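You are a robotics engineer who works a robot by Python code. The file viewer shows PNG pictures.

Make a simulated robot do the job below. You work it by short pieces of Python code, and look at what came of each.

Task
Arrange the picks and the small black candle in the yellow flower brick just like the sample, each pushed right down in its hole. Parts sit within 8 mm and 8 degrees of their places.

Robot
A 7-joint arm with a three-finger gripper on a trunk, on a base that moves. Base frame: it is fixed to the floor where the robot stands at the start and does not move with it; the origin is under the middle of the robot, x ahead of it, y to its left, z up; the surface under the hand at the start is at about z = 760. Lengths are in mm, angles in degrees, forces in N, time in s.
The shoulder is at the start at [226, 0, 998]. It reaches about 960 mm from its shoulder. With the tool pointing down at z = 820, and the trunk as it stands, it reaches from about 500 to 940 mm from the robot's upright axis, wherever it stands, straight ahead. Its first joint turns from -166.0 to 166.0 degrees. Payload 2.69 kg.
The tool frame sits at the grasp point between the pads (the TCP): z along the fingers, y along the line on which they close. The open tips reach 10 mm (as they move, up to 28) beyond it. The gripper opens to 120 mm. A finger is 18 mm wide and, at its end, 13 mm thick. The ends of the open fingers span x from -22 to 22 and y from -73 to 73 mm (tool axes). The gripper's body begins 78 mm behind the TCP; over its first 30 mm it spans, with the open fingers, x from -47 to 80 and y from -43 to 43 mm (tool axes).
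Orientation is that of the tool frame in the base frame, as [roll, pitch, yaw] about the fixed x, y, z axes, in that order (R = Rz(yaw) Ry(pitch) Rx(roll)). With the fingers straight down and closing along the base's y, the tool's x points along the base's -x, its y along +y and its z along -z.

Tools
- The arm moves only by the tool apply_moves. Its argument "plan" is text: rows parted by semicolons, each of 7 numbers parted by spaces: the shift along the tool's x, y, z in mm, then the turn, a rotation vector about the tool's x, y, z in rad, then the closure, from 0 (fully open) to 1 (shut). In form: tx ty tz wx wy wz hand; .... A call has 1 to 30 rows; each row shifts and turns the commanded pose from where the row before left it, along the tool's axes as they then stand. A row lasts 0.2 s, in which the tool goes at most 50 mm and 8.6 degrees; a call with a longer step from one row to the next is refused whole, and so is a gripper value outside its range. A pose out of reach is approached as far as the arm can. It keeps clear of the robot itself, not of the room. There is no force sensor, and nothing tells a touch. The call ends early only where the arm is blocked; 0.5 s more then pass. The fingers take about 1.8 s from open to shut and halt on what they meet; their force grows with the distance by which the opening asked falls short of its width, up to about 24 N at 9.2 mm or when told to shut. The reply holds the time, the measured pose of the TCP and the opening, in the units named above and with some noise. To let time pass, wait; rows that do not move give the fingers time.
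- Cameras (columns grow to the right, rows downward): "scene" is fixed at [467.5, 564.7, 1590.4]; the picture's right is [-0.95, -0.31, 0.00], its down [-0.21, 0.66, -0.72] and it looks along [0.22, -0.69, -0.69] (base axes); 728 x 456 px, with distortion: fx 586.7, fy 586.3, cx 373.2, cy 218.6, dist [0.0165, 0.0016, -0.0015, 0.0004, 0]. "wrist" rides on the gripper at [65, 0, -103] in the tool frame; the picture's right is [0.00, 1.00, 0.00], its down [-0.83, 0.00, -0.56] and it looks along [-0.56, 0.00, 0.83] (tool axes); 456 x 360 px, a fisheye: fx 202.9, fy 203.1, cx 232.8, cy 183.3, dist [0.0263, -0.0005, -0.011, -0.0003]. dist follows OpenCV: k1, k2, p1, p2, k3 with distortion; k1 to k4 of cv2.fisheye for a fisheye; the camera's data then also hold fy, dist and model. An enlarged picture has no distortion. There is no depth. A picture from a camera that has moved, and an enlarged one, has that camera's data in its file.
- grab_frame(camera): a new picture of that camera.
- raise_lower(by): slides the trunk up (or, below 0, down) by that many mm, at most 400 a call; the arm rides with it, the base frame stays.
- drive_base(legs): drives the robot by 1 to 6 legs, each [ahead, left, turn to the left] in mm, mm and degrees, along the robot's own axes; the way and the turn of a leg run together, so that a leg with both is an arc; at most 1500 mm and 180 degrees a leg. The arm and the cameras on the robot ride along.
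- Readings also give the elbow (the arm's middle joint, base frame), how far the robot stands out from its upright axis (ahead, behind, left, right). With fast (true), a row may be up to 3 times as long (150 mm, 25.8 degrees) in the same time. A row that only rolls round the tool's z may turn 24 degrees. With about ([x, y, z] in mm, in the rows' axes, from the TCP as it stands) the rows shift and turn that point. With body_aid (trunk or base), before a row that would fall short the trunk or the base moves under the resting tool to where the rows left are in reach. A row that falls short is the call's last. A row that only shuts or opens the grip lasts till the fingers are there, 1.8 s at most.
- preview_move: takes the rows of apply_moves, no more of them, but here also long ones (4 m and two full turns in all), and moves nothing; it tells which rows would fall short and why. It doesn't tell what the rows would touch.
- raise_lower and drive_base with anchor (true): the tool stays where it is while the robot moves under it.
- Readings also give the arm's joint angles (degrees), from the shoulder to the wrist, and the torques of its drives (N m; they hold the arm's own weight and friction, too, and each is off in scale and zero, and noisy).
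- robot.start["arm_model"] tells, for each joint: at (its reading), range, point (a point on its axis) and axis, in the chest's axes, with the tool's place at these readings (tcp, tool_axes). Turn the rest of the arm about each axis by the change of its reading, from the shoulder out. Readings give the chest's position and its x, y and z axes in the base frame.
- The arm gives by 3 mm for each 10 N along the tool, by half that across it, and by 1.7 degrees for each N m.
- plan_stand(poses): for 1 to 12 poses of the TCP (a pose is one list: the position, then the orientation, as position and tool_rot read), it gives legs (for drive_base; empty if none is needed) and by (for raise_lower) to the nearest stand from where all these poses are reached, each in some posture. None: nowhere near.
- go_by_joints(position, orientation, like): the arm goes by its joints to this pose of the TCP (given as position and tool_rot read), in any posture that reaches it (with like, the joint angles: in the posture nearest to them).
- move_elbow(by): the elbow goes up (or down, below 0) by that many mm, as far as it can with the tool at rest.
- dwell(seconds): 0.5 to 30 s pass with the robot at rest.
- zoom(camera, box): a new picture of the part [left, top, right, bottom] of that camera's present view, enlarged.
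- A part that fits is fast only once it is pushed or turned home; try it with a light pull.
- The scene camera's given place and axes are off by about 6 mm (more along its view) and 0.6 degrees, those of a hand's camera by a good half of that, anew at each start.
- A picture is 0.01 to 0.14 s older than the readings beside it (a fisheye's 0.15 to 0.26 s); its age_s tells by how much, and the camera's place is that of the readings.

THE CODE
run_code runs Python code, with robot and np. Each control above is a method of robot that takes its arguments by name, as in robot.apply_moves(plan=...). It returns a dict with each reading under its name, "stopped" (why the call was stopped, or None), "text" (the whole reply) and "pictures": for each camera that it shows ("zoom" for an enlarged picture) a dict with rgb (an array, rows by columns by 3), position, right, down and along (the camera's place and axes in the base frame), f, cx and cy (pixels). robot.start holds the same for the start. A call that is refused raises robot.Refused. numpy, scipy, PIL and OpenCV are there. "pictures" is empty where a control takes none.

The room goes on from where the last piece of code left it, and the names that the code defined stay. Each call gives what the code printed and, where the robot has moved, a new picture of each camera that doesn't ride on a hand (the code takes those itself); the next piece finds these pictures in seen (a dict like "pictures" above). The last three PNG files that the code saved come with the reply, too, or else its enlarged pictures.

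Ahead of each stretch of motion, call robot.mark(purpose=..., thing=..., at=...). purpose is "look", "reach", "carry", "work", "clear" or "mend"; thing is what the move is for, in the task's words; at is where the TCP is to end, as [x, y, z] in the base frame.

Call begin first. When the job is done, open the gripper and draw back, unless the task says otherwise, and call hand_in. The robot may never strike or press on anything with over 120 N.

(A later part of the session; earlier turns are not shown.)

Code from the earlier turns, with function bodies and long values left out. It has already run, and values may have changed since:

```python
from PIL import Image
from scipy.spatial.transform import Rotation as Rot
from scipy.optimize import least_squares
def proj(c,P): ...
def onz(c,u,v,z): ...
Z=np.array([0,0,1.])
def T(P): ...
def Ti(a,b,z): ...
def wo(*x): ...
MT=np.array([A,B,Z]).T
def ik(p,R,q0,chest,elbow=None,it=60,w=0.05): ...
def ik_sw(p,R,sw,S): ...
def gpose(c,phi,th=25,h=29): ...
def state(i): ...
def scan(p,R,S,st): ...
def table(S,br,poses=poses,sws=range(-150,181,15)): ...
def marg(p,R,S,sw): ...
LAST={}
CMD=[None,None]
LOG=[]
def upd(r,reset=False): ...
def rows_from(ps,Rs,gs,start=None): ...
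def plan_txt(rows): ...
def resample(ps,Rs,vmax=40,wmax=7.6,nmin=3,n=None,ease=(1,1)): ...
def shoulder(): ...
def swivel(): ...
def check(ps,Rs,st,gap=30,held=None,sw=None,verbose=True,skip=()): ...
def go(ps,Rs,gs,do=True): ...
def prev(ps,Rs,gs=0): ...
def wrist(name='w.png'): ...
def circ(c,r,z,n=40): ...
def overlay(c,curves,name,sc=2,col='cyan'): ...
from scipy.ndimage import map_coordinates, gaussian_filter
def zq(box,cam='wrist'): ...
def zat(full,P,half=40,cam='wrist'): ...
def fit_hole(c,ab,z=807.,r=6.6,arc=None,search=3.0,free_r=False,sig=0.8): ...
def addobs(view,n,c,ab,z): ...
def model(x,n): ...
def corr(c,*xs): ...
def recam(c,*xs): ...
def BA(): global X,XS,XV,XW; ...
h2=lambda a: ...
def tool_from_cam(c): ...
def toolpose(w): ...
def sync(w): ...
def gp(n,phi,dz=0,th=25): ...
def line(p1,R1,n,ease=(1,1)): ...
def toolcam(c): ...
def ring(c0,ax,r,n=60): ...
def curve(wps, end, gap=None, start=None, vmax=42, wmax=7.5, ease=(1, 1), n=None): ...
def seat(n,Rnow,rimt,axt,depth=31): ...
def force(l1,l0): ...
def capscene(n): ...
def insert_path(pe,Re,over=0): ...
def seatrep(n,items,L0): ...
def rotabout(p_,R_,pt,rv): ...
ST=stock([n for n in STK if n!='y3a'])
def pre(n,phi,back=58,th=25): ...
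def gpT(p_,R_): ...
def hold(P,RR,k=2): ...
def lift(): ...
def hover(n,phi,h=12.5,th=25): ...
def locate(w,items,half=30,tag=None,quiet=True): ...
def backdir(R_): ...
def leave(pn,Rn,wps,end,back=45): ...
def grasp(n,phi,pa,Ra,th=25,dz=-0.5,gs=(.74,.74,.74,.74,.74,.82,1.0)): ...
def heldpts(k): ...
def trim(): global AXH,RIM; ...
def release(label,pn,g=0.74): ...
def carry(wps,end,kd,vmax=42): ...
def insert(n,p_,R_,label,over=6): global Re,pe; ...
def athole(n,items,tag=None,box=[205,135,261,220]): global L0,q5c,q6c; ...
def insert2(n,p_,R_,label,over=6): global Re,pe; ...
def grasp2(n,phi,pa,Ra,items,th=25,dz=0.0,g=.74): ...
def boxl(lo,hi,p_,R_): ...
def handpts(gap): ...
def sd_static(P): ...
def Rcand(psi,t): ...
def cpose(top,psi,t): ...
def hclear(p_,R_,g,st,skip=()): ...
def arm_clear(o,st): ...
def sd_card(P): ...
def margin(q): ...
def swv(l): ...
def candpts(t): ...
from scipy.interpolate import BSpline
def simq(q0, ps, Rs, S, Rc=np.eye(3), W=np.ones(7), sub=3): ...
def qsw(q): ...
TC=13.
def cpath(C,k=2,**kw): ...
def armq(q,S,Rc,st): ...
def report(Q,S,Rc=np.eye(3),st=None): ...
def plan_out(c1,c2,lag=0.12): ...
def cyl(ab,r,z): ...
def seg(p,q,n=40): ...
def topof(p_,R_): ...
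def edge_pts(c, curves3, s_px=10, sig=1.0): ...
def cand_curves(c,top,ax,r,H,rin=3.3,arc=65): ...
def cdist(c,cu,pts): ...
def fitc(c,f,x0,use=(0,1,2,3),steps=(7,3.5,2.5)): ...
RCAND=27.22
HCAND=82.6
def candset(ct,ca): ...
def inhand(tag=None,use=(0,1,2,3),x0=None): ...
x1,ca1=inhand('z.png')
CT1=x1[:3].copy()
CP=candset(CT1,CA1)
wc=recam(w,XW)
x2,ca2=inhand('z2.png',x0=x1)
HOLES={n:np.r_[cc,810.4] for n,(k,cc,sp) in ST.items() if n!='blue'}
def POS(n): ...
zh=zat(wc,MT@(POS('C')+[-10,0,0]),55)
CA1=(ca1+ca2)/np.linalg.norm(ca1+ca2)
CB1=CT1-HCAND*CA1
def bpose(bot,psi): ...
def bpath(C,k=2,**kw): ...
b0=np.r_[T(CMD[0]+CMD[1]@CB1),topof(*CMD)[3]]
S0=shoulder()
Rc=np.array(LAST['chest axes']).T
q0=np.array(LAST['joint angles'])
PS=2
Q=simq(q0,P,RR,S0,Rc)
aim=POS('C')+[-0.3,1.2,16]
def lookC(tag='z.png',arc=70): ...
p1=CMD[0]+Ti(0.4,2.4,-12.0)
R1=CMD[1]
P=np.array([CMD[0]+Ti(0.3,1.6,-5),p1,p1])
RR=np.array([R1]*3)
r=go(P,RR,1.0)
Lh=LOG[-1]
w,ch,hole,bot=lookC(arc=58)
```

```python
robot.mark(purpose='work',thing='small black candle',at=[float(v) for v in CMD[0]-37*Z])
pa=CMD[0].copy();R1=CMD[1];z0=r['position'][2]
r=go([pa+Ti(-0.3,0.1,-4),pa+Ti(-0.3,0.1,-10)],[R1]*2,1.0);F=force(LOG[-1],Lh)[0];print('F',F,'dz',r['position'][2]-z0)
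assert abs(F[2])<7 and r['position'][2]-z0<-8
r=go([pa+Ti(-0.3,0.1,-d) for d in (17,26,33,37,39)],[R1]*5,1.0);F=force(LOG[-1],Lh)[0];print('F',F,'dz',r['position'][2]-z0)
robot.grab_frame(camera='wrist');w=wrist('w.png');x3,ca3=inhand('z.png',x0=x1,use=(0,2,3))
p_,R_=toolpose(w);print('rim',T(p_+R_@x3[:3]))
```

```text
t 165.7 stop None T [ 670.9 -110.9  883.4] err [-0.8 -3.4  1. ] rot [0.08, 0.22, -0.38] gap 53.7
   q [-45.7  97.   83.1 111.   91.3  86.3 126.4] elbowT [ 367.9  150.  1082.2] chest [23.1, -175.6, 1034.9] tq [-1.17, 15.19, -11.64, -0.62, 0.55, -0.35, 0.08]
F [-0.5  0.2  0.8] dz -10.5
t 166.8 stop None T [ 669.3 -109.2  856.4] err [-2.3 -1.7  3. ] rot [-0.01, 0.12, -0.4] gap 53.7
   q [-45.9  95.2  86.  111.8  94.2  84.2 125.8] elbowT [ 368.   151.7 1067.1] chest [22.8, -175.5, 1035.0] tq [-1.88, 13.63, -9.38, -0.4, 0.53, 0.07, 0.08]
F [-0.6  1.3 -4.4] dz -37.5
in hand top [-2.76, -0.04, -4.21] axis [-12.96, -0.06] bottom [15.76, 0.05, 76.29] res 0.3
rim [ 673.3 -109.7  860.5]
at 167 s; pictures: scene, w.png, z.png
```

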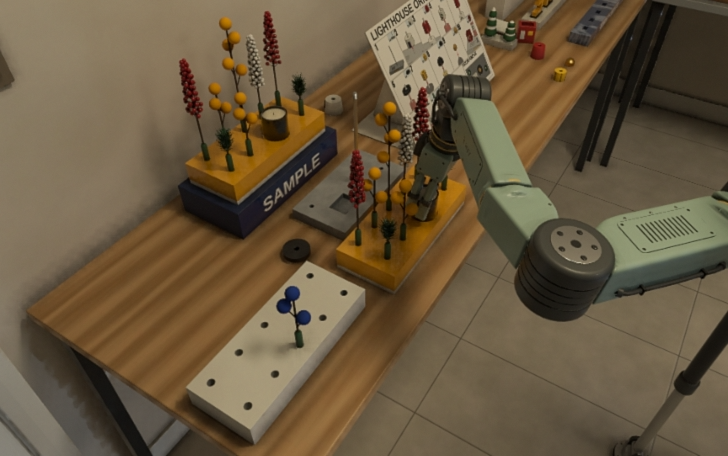

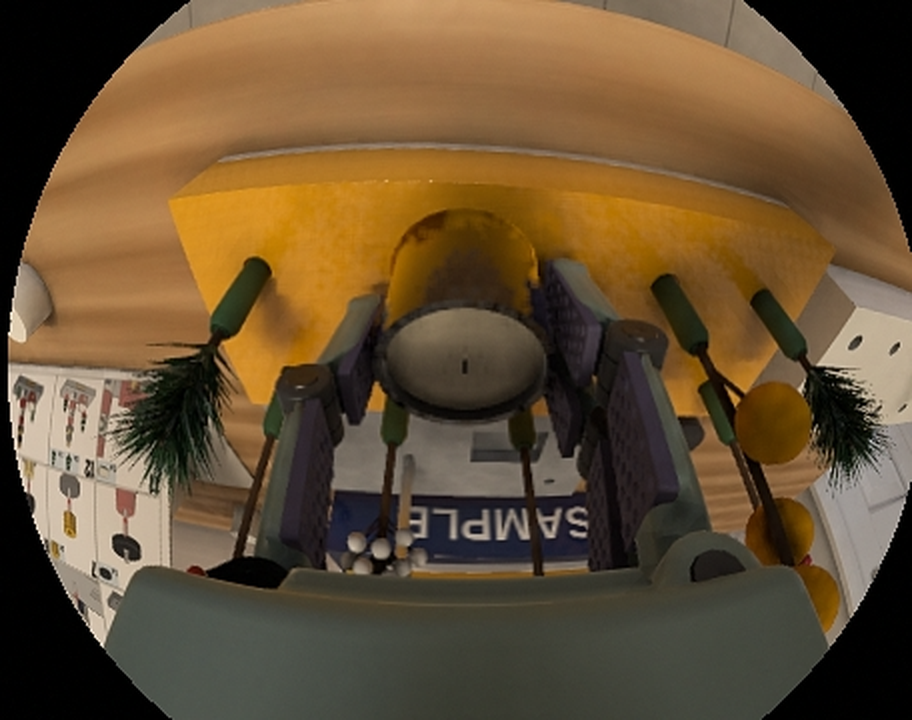

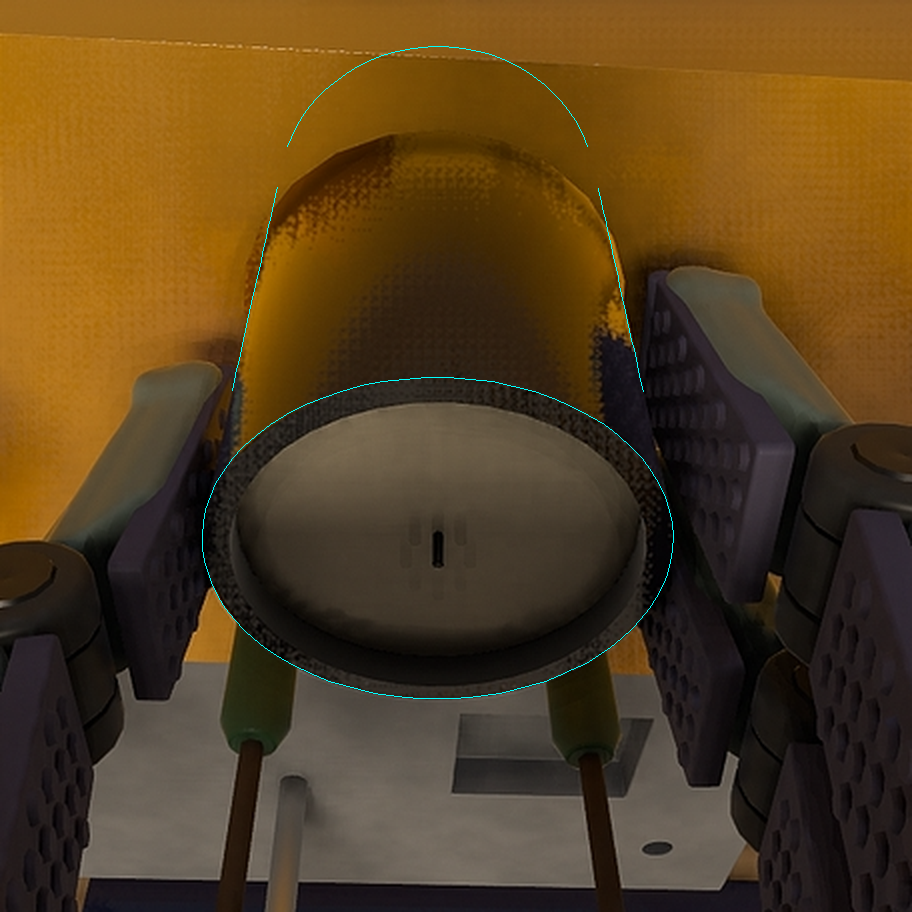

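```python
zb0=r['position'][2]
robot.mark(purpose='work',thing='small black candle',at=[float(v) for v in CMD[0]-4*Z])
r=go([pa+Ti(-0.3,0.1,-d) for d in (41.5,43.5,43.5)],[R1]*3,1.0);F=force(LOG[-1],Lh)[0];print('F',F,'dz',r['position'][2]-zb0)
robot.grab_frame(camera='wrist');w=wrist(None);x4,ca4=inhand('z.png',x0=x1,use=(0,2,3))
p_,R_=toolpose(w);print('rim',T(p_+R_@x4[:3]))
Lp=LOG[-1]
# the way out
pz=pa+Ti(-0.3,0.1,-38.3)
C_=np.array([pz,pz+Ti(-2,0,30),pz+Ti(-25,0,85),pz+Ti(-120,0,150),pz+Ti(-170,0,165)]);kn=np.r_[0,0,np.linspace(0,1,4),1,1]
XX=BSpline(kn,C_,2)(np.linspace(0,1,200));PO,RO=resample(XX,[R1]*200,vmax=34,wmax=7)
STC=dict(ST);STC['C']=('candle',POS('C')[:2],0)
check(PO,RO,STC,gap=70)
S0=shoulder();Rc=np.array(LAST['chest axes']).T;q0=np.array(LAST['joint angles']);Q=simq(q0,PO,RO,S0,Rc);print(len(PO),report(Q,S0,Rc))
```

```text
t 167.5 stop None T [ 669.3 -109.2  856.4] err [-2.3 -1.7  7.5] rot [-0.11, 0.02, -0.42] gap 53.7
   q [-45.9  95.1  86.1 111.8  94.3  84.1 125.8] elbowT [ 368.   151.7 1067.1] chest [22.7, -175.2, 1034.2] tq [-0.55, 11.19, -5.16, 0.45, 0.2, 0.09, 0.0]
F [  0.4   0.1 -14.3] dz 0.0
in hand top [-2.72, -0.01, -4.32] axis [-13.11, -0.09] bottom [16.02, 0.12, 76.12] res 0.39
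rim [ 673.2 -109.8  860.6]
clear: [(('hand', 'C'), (3.7, 0)), (('hand', 'B2'), (17.3, 0)), (('hand', 'F1'), (18.5, 1)), (('hand', 'F4'), (19.0, 0)), (('hand', 'B3'), (21.0, 0)), (('hand', 'brick'), (23.9, 0)), (('hand', 'B1'), (32.4, 0))]
10 sw 87..88 arm 69 B2@0 qmin [-63, 96, 57, 112, 68, 85, 117] qmax [-46, 105, 85, 131, 94, 98, 126]
at 168 s; pictures: scene, z.png
```

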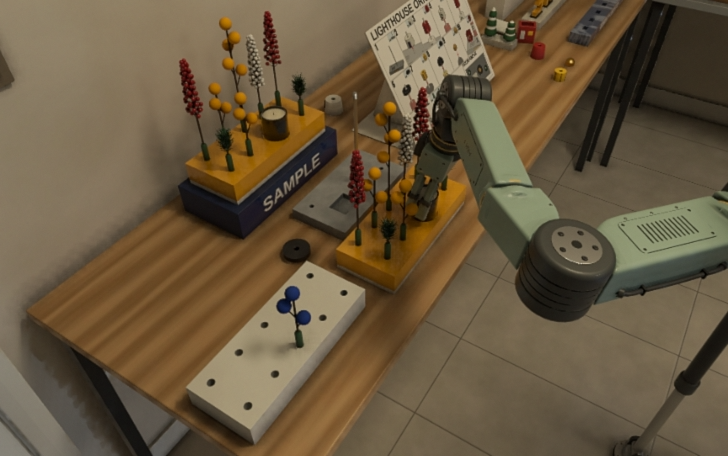

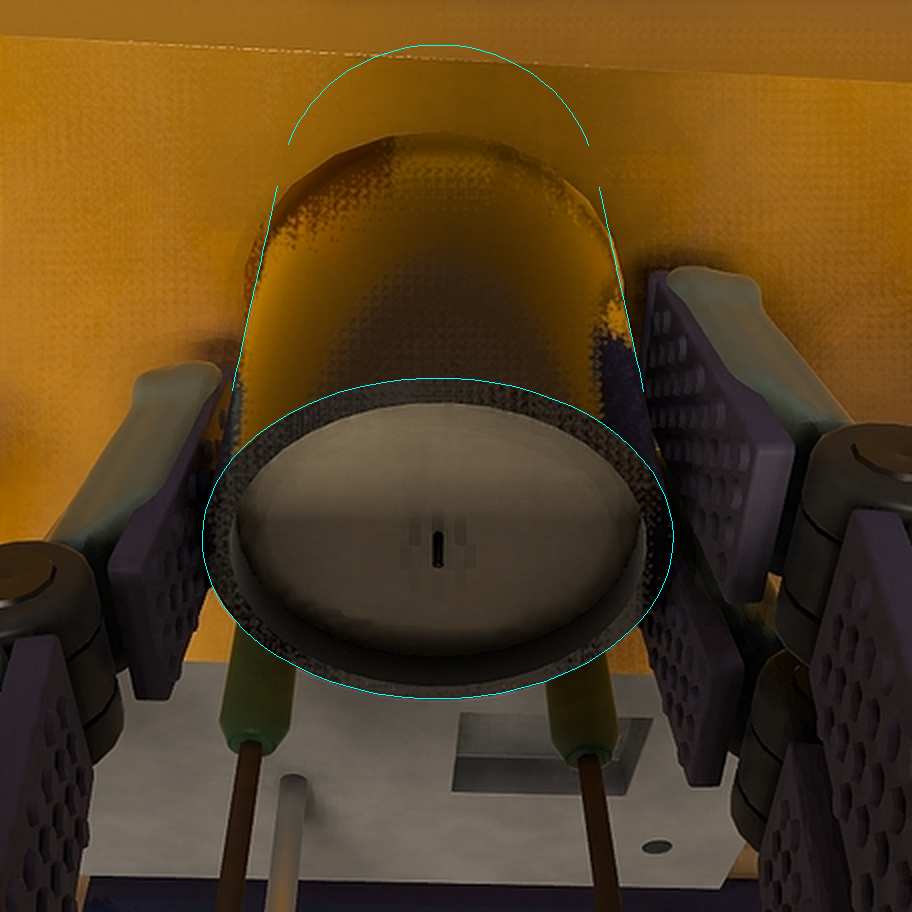

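```python
robot.mark(purpose='clear',thing='small black candle',at=[float(v) for v in PO[-1]])
r=go([pz,pz],[R1]*2,[1.0,0.42]);assert r['finger_gap']>66
GO=np.r_[[0.42]*6,np.linspace(0.42,0.2,len(PO)-6)]
check(PO[3:],RO[3:],STC,gap=[int(round(120*(1-g)/5)*5) for g in GO[3:]])
P,RR=hold(PO,RO,1);r=go(P,RR,np.r_[GO,GO[-1]])
robot.grab_frame(camera='wrist');w=wrist(None);Image.fromarray(w['rgb'][::-1,::-1]).resize((1368,1080),Image.LANCZOS).save('w.png')
sF=robot.grab_frame(camera='scene')['pictures']['scene']
zF=zq([160,0,490,300],'scene');Image.fromarray(zF['rgb']).resize((zF['rgb'].shape[1]*2,zF['rgb'].shape[0]*2),Image.LANCZOS).save('z.png')
```

```text
t 168.4 stop None T [ 671.1 -109.4  853.6] err [-0.6 -1.9 -0.5] rot [-0.1, -0.08, -0.42] gap 69.3
   q [-46.   95.2  86.1 112.   94.3  84.  125.7] elbowT [ 368.   151.7 1067.1] chest [23.1, -175.5, 1035.1] tq [-0.5, 14.58, -11.28, -0.25, 0.37, -0.09, 0.01]
clear: [(('hand', 'F1'), (22.3, 0)), (('hand', 'F4'), (26.2, 0))]
t 170.8 stop None T [ 500.6 -107.8 1020.6] err [-1.1 -0.3  1.5] rot [-0.3, 0.01, -0.57] gap 96.0
   q [-62.7 104.5  55.8 131.3  67.5  98.2 117.3] elbowT [ 267.7  186.4 1144.9] chest [23.1, -175.2, 1033.5] tq [-0.46, 10.16, -7.51, -3.83, 0.33, 0.09, 0.05]
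at 171 s; pictures: scene, w.png, z.png
```

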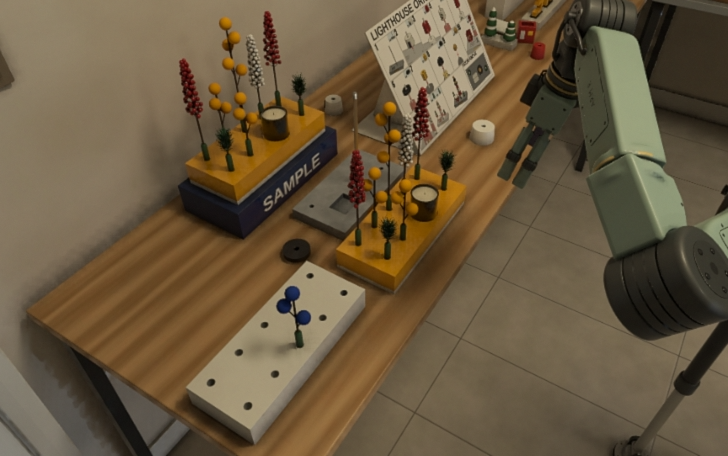

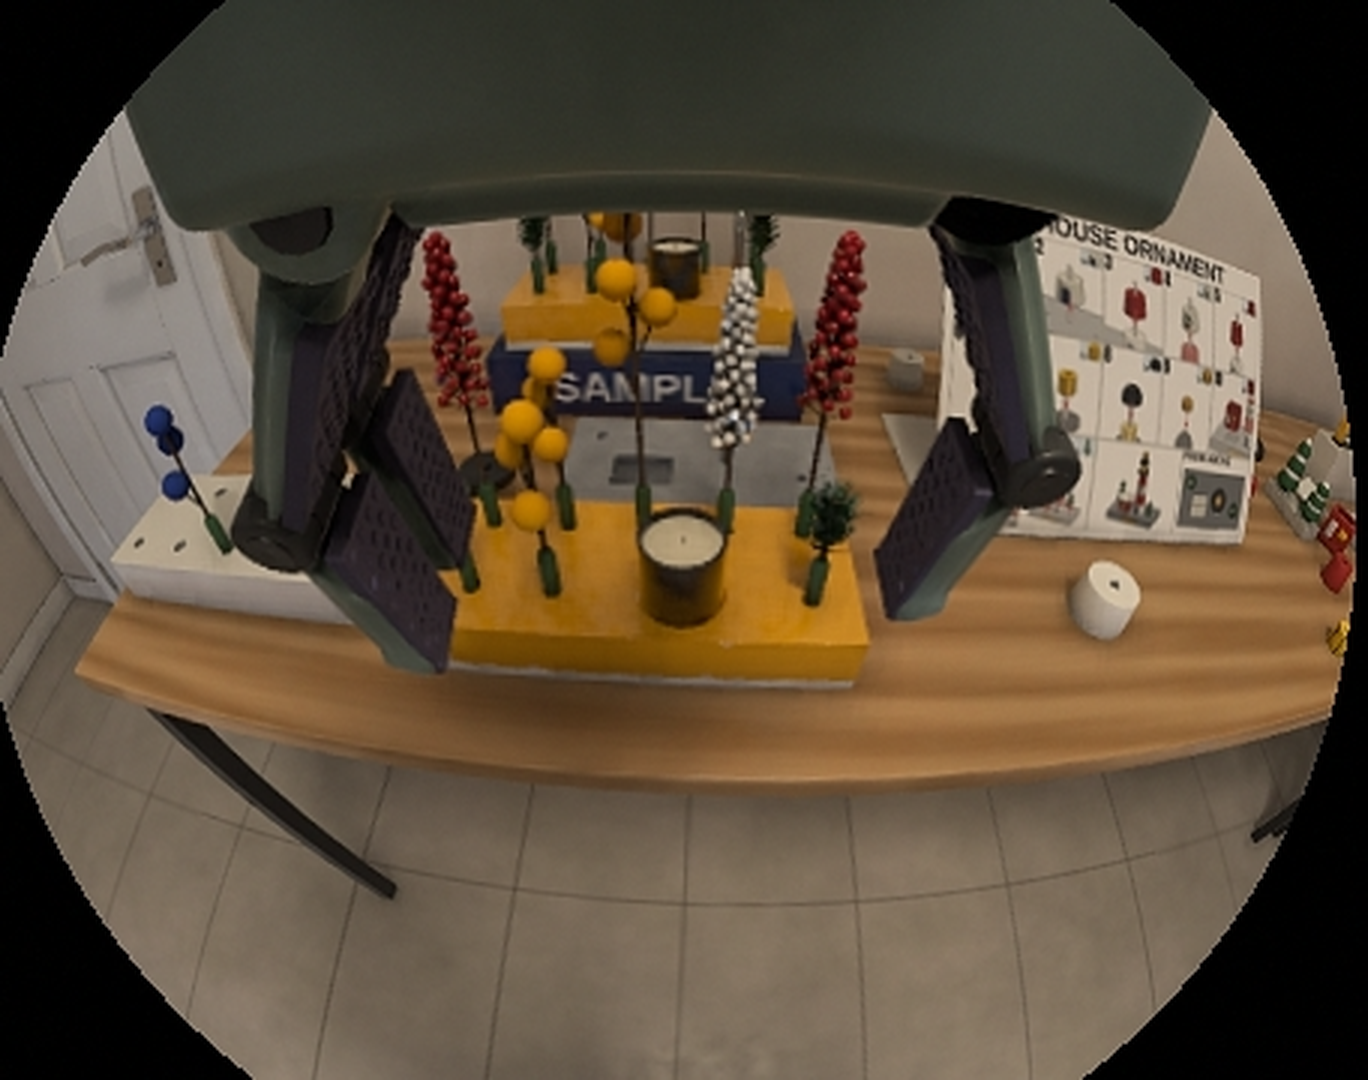

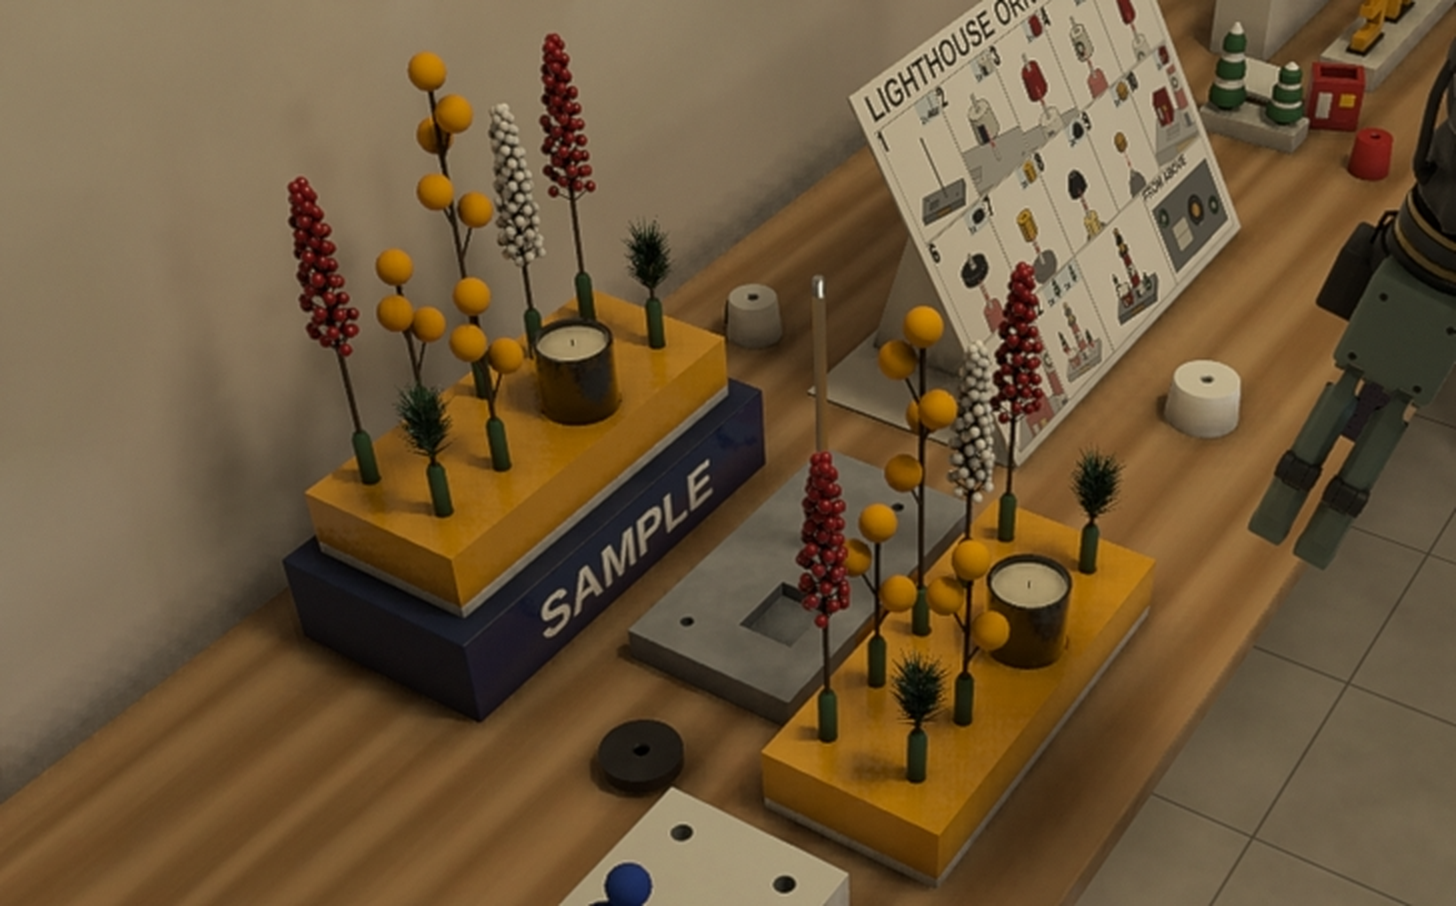

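```python
zS=zq([175,10,335,185],'scene');zO=zq([335,80,480,275],'scene')
def crop(z_,k=2):
    im=Image.fromarray(z_['rgb']);W_,H_=im.size;im=im.crop((W_//2-230,0,W_//2+230,H_));return im.resize((im.width*k,im.height*k),Image.LANCZOS)
a_,b_=crop(zS),crop(zO);im=Image.new('RGB',(a_.width*2,a_.height));im.paste(a_,(0,0));im.paste(b_,(a_.width,0));im.save('z.png')
s0=robot.start['pictures']['scene']['rgb'].astype(float);s1=sF['rgb'].astype(float)
df=np.abs(gaussian_filter(s1,(.7,.7,0))-gaussian_filter(s0,(.7,.7,0))).max(-1)
im=Image.new('RGB',(1456,912));im.paste(Image.fromarray(s0.astype('uint8')),(0,0));im.paste(Image.fromarray(s1.astype('uint8')),(728,0));im.paste(Image.fromarray(np.clip(df*5,0,255).astype('uint8')).convert('RGB'),(0,456));im.save('d.png')
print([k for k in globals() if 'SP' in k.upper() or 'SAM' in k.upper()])
```

```text
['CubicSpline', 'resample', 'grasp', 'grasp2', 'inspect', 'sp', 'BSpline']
at 171 s; pictures: z.png, d.png
```

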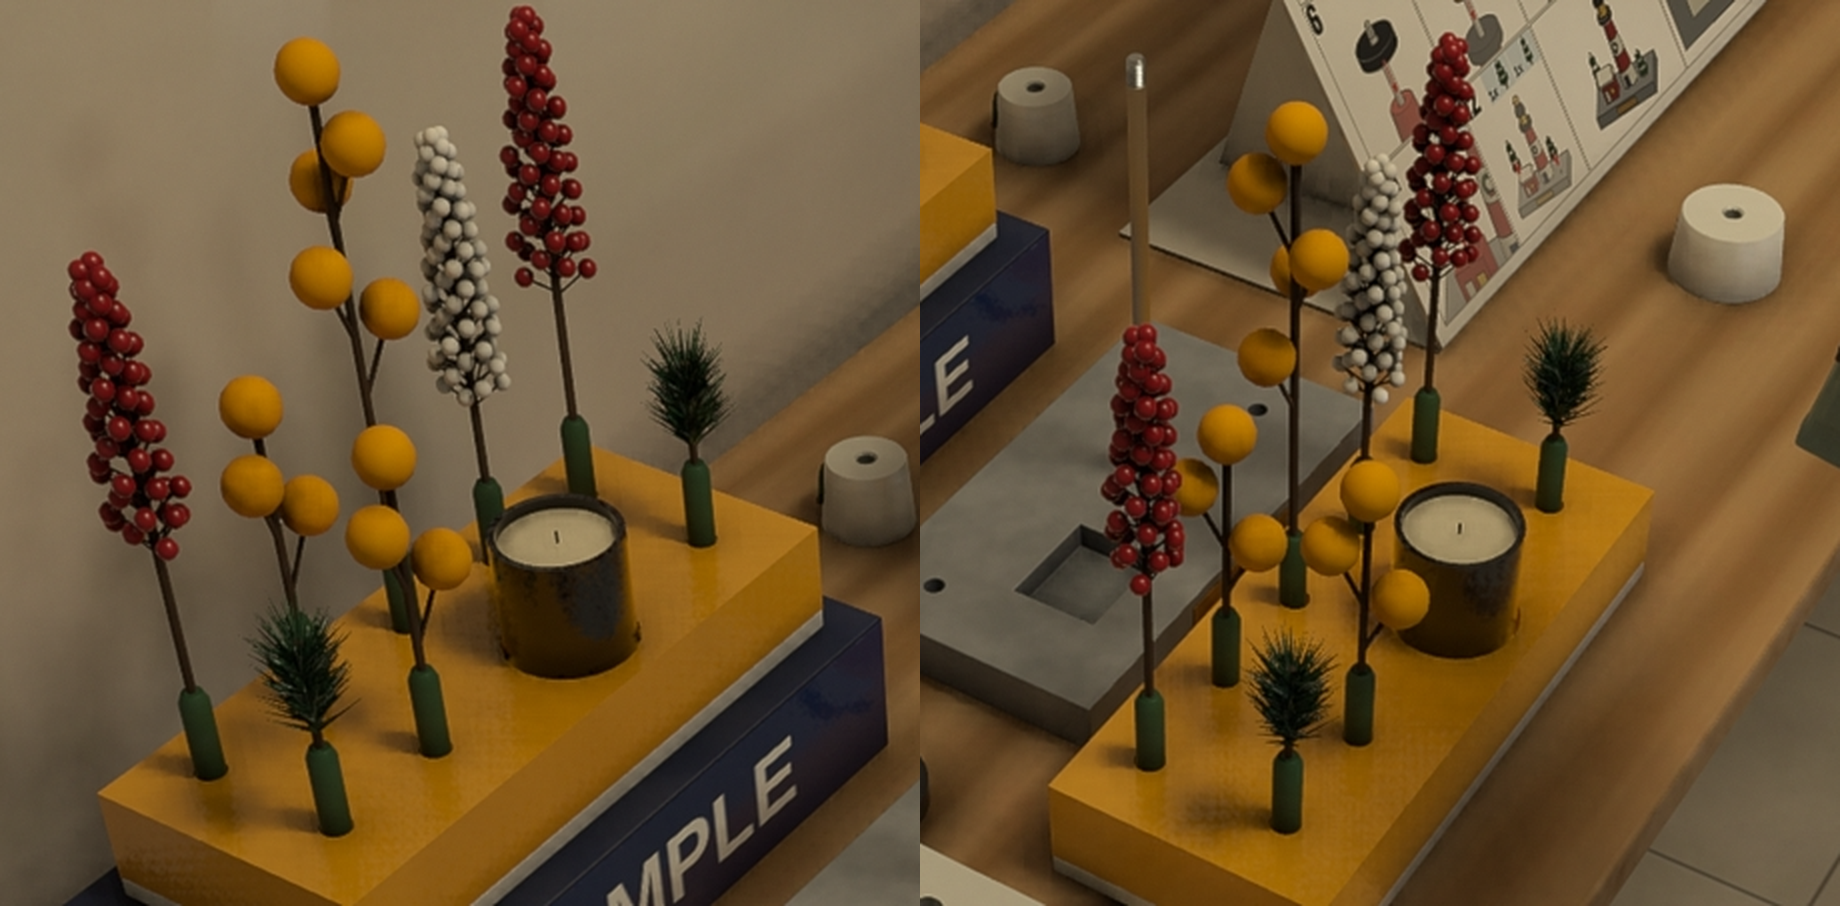

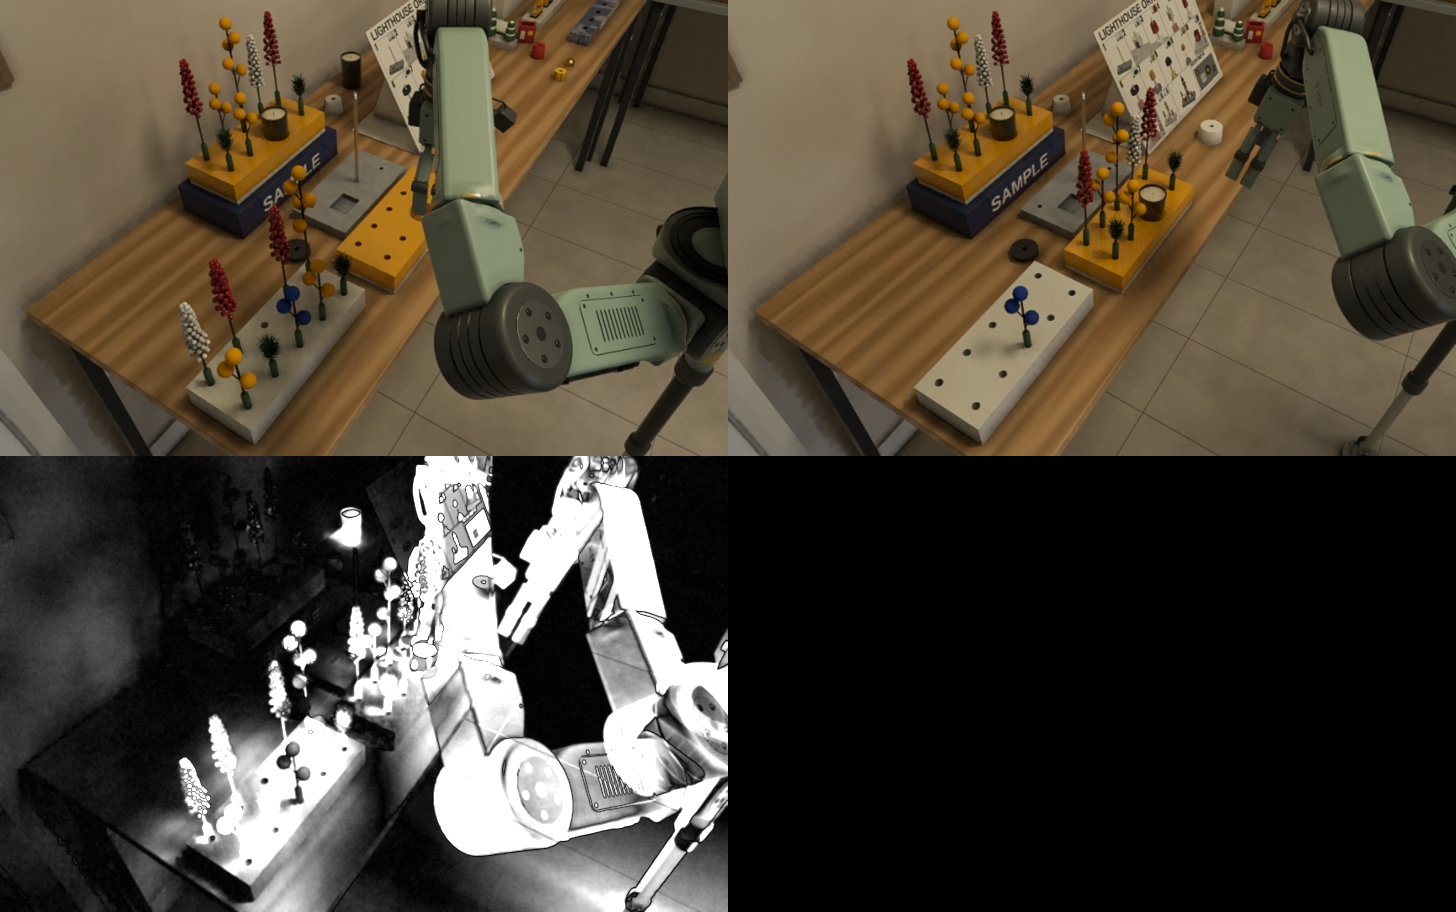

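```python
cS,cO=recam(zS,XS),recam(zO,XS)
def px(u,v,right): return np.array([((u-920*right)+.5)/2-.5+134,(v+.5)/2-.5])
data={'S B1':(cS,0,876.4+130,[(251,406),(252,486),(311,505)]),'S F1':(cS,0,876.4+130,[(383,456),(377,538),(442,559)]),
 'S y5':(cS,0,876.4+223,[(307,71),(353,144),(319,181),(321,278),(390,309)]),
 'O B1':(cO,1,810.4+130,[(1227,434),(1190,488),(1259,543)]),'O F1':(cO,1,810.4+130,[(1370,490),(1331,547),(1401,599)]),
 'O y5':(cO,1,810.4+223,[(1297,133),(1257,183),(1320,259),(1298,268),(1266,357)])}
for n,(c,rt,zt,pts) in data.items():
    U=np.array([px(*p_,rt) for p_ in pts]);top=T(onz(c,*U[0],zt));best=None
    for ph in range(0,360,30):
        f=lambda x:np.concatenate([proj(c,MT@(top+[15*np.cos(np.radians(x[0]+137.5*i)),15*np.sin(np.radians(x[0]+137.5*i)),-24*(i+1)]))-U[i+1] for i in range(len(U)-1)])
        o=least_squares(f,[ph])
        if best is None or o.cost<best.cost:best=o
    print(n,'top ball ab',top[:2].round(1),'azimuth',round(best.x[0]%360),'rms px',np.sqrt(np.mean(best.fun**2)).round(1))
# candle rims
for n,c,rt,uv,zt in (('S',cS,0,(558,532),876.4),('O',cO,1,(1460,523),810.4)):
    print(n,'rim at +50:',T(onz(c,*px(*uv,rt),zt+50.1)))
print({n:v[:2].tolist() for n,v in HOLES.items()})
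```

```text
S B1 top ball ab [1083.7  -19.9] azimuth 115 rms px 0.7
S F1 top ball ab [1020.4  -18.6] azimuth 106 rms px 0.9
S y5 top ball ab [1102.7  -96.1] azimuth 186 rms px 2.3
O B1 top ball ab [735.4 -27.6] azimuth 42 rms px 0.4
O F1 top ball ab [673.3 -26.8] azimuth 47 rms px 0.6
O y5 top ball ab [745.4 -94.6] azimuth 21 rms px 0.6
S rim at +50: [1019.6 -103.7  926.5]
O rim at +50: [ 674.1 -111.5  860.5]
{'B1': [736.5874935676496, -28.109135275277236], 'B3': [734.3921792050921, -140.59184306178418], 'B4': [733.2945220238133, -196.83319695503766], 'F4': [670.0640430747206, -195.59913368149165], 'B2': [735.4898363863709, -84.35048916853071], 'F1': [673.357014618557, -26.875072001731226], 'B0': [737.6851507489284, 28.13221861797624], 'F0': [674.4546717998358, 29.36628189152225], 'C': [673.7, -111.2]}
at 171 s; pictures: none, as the robot has not moved
```

Request:
hand_in()

```text
Handed in.
```

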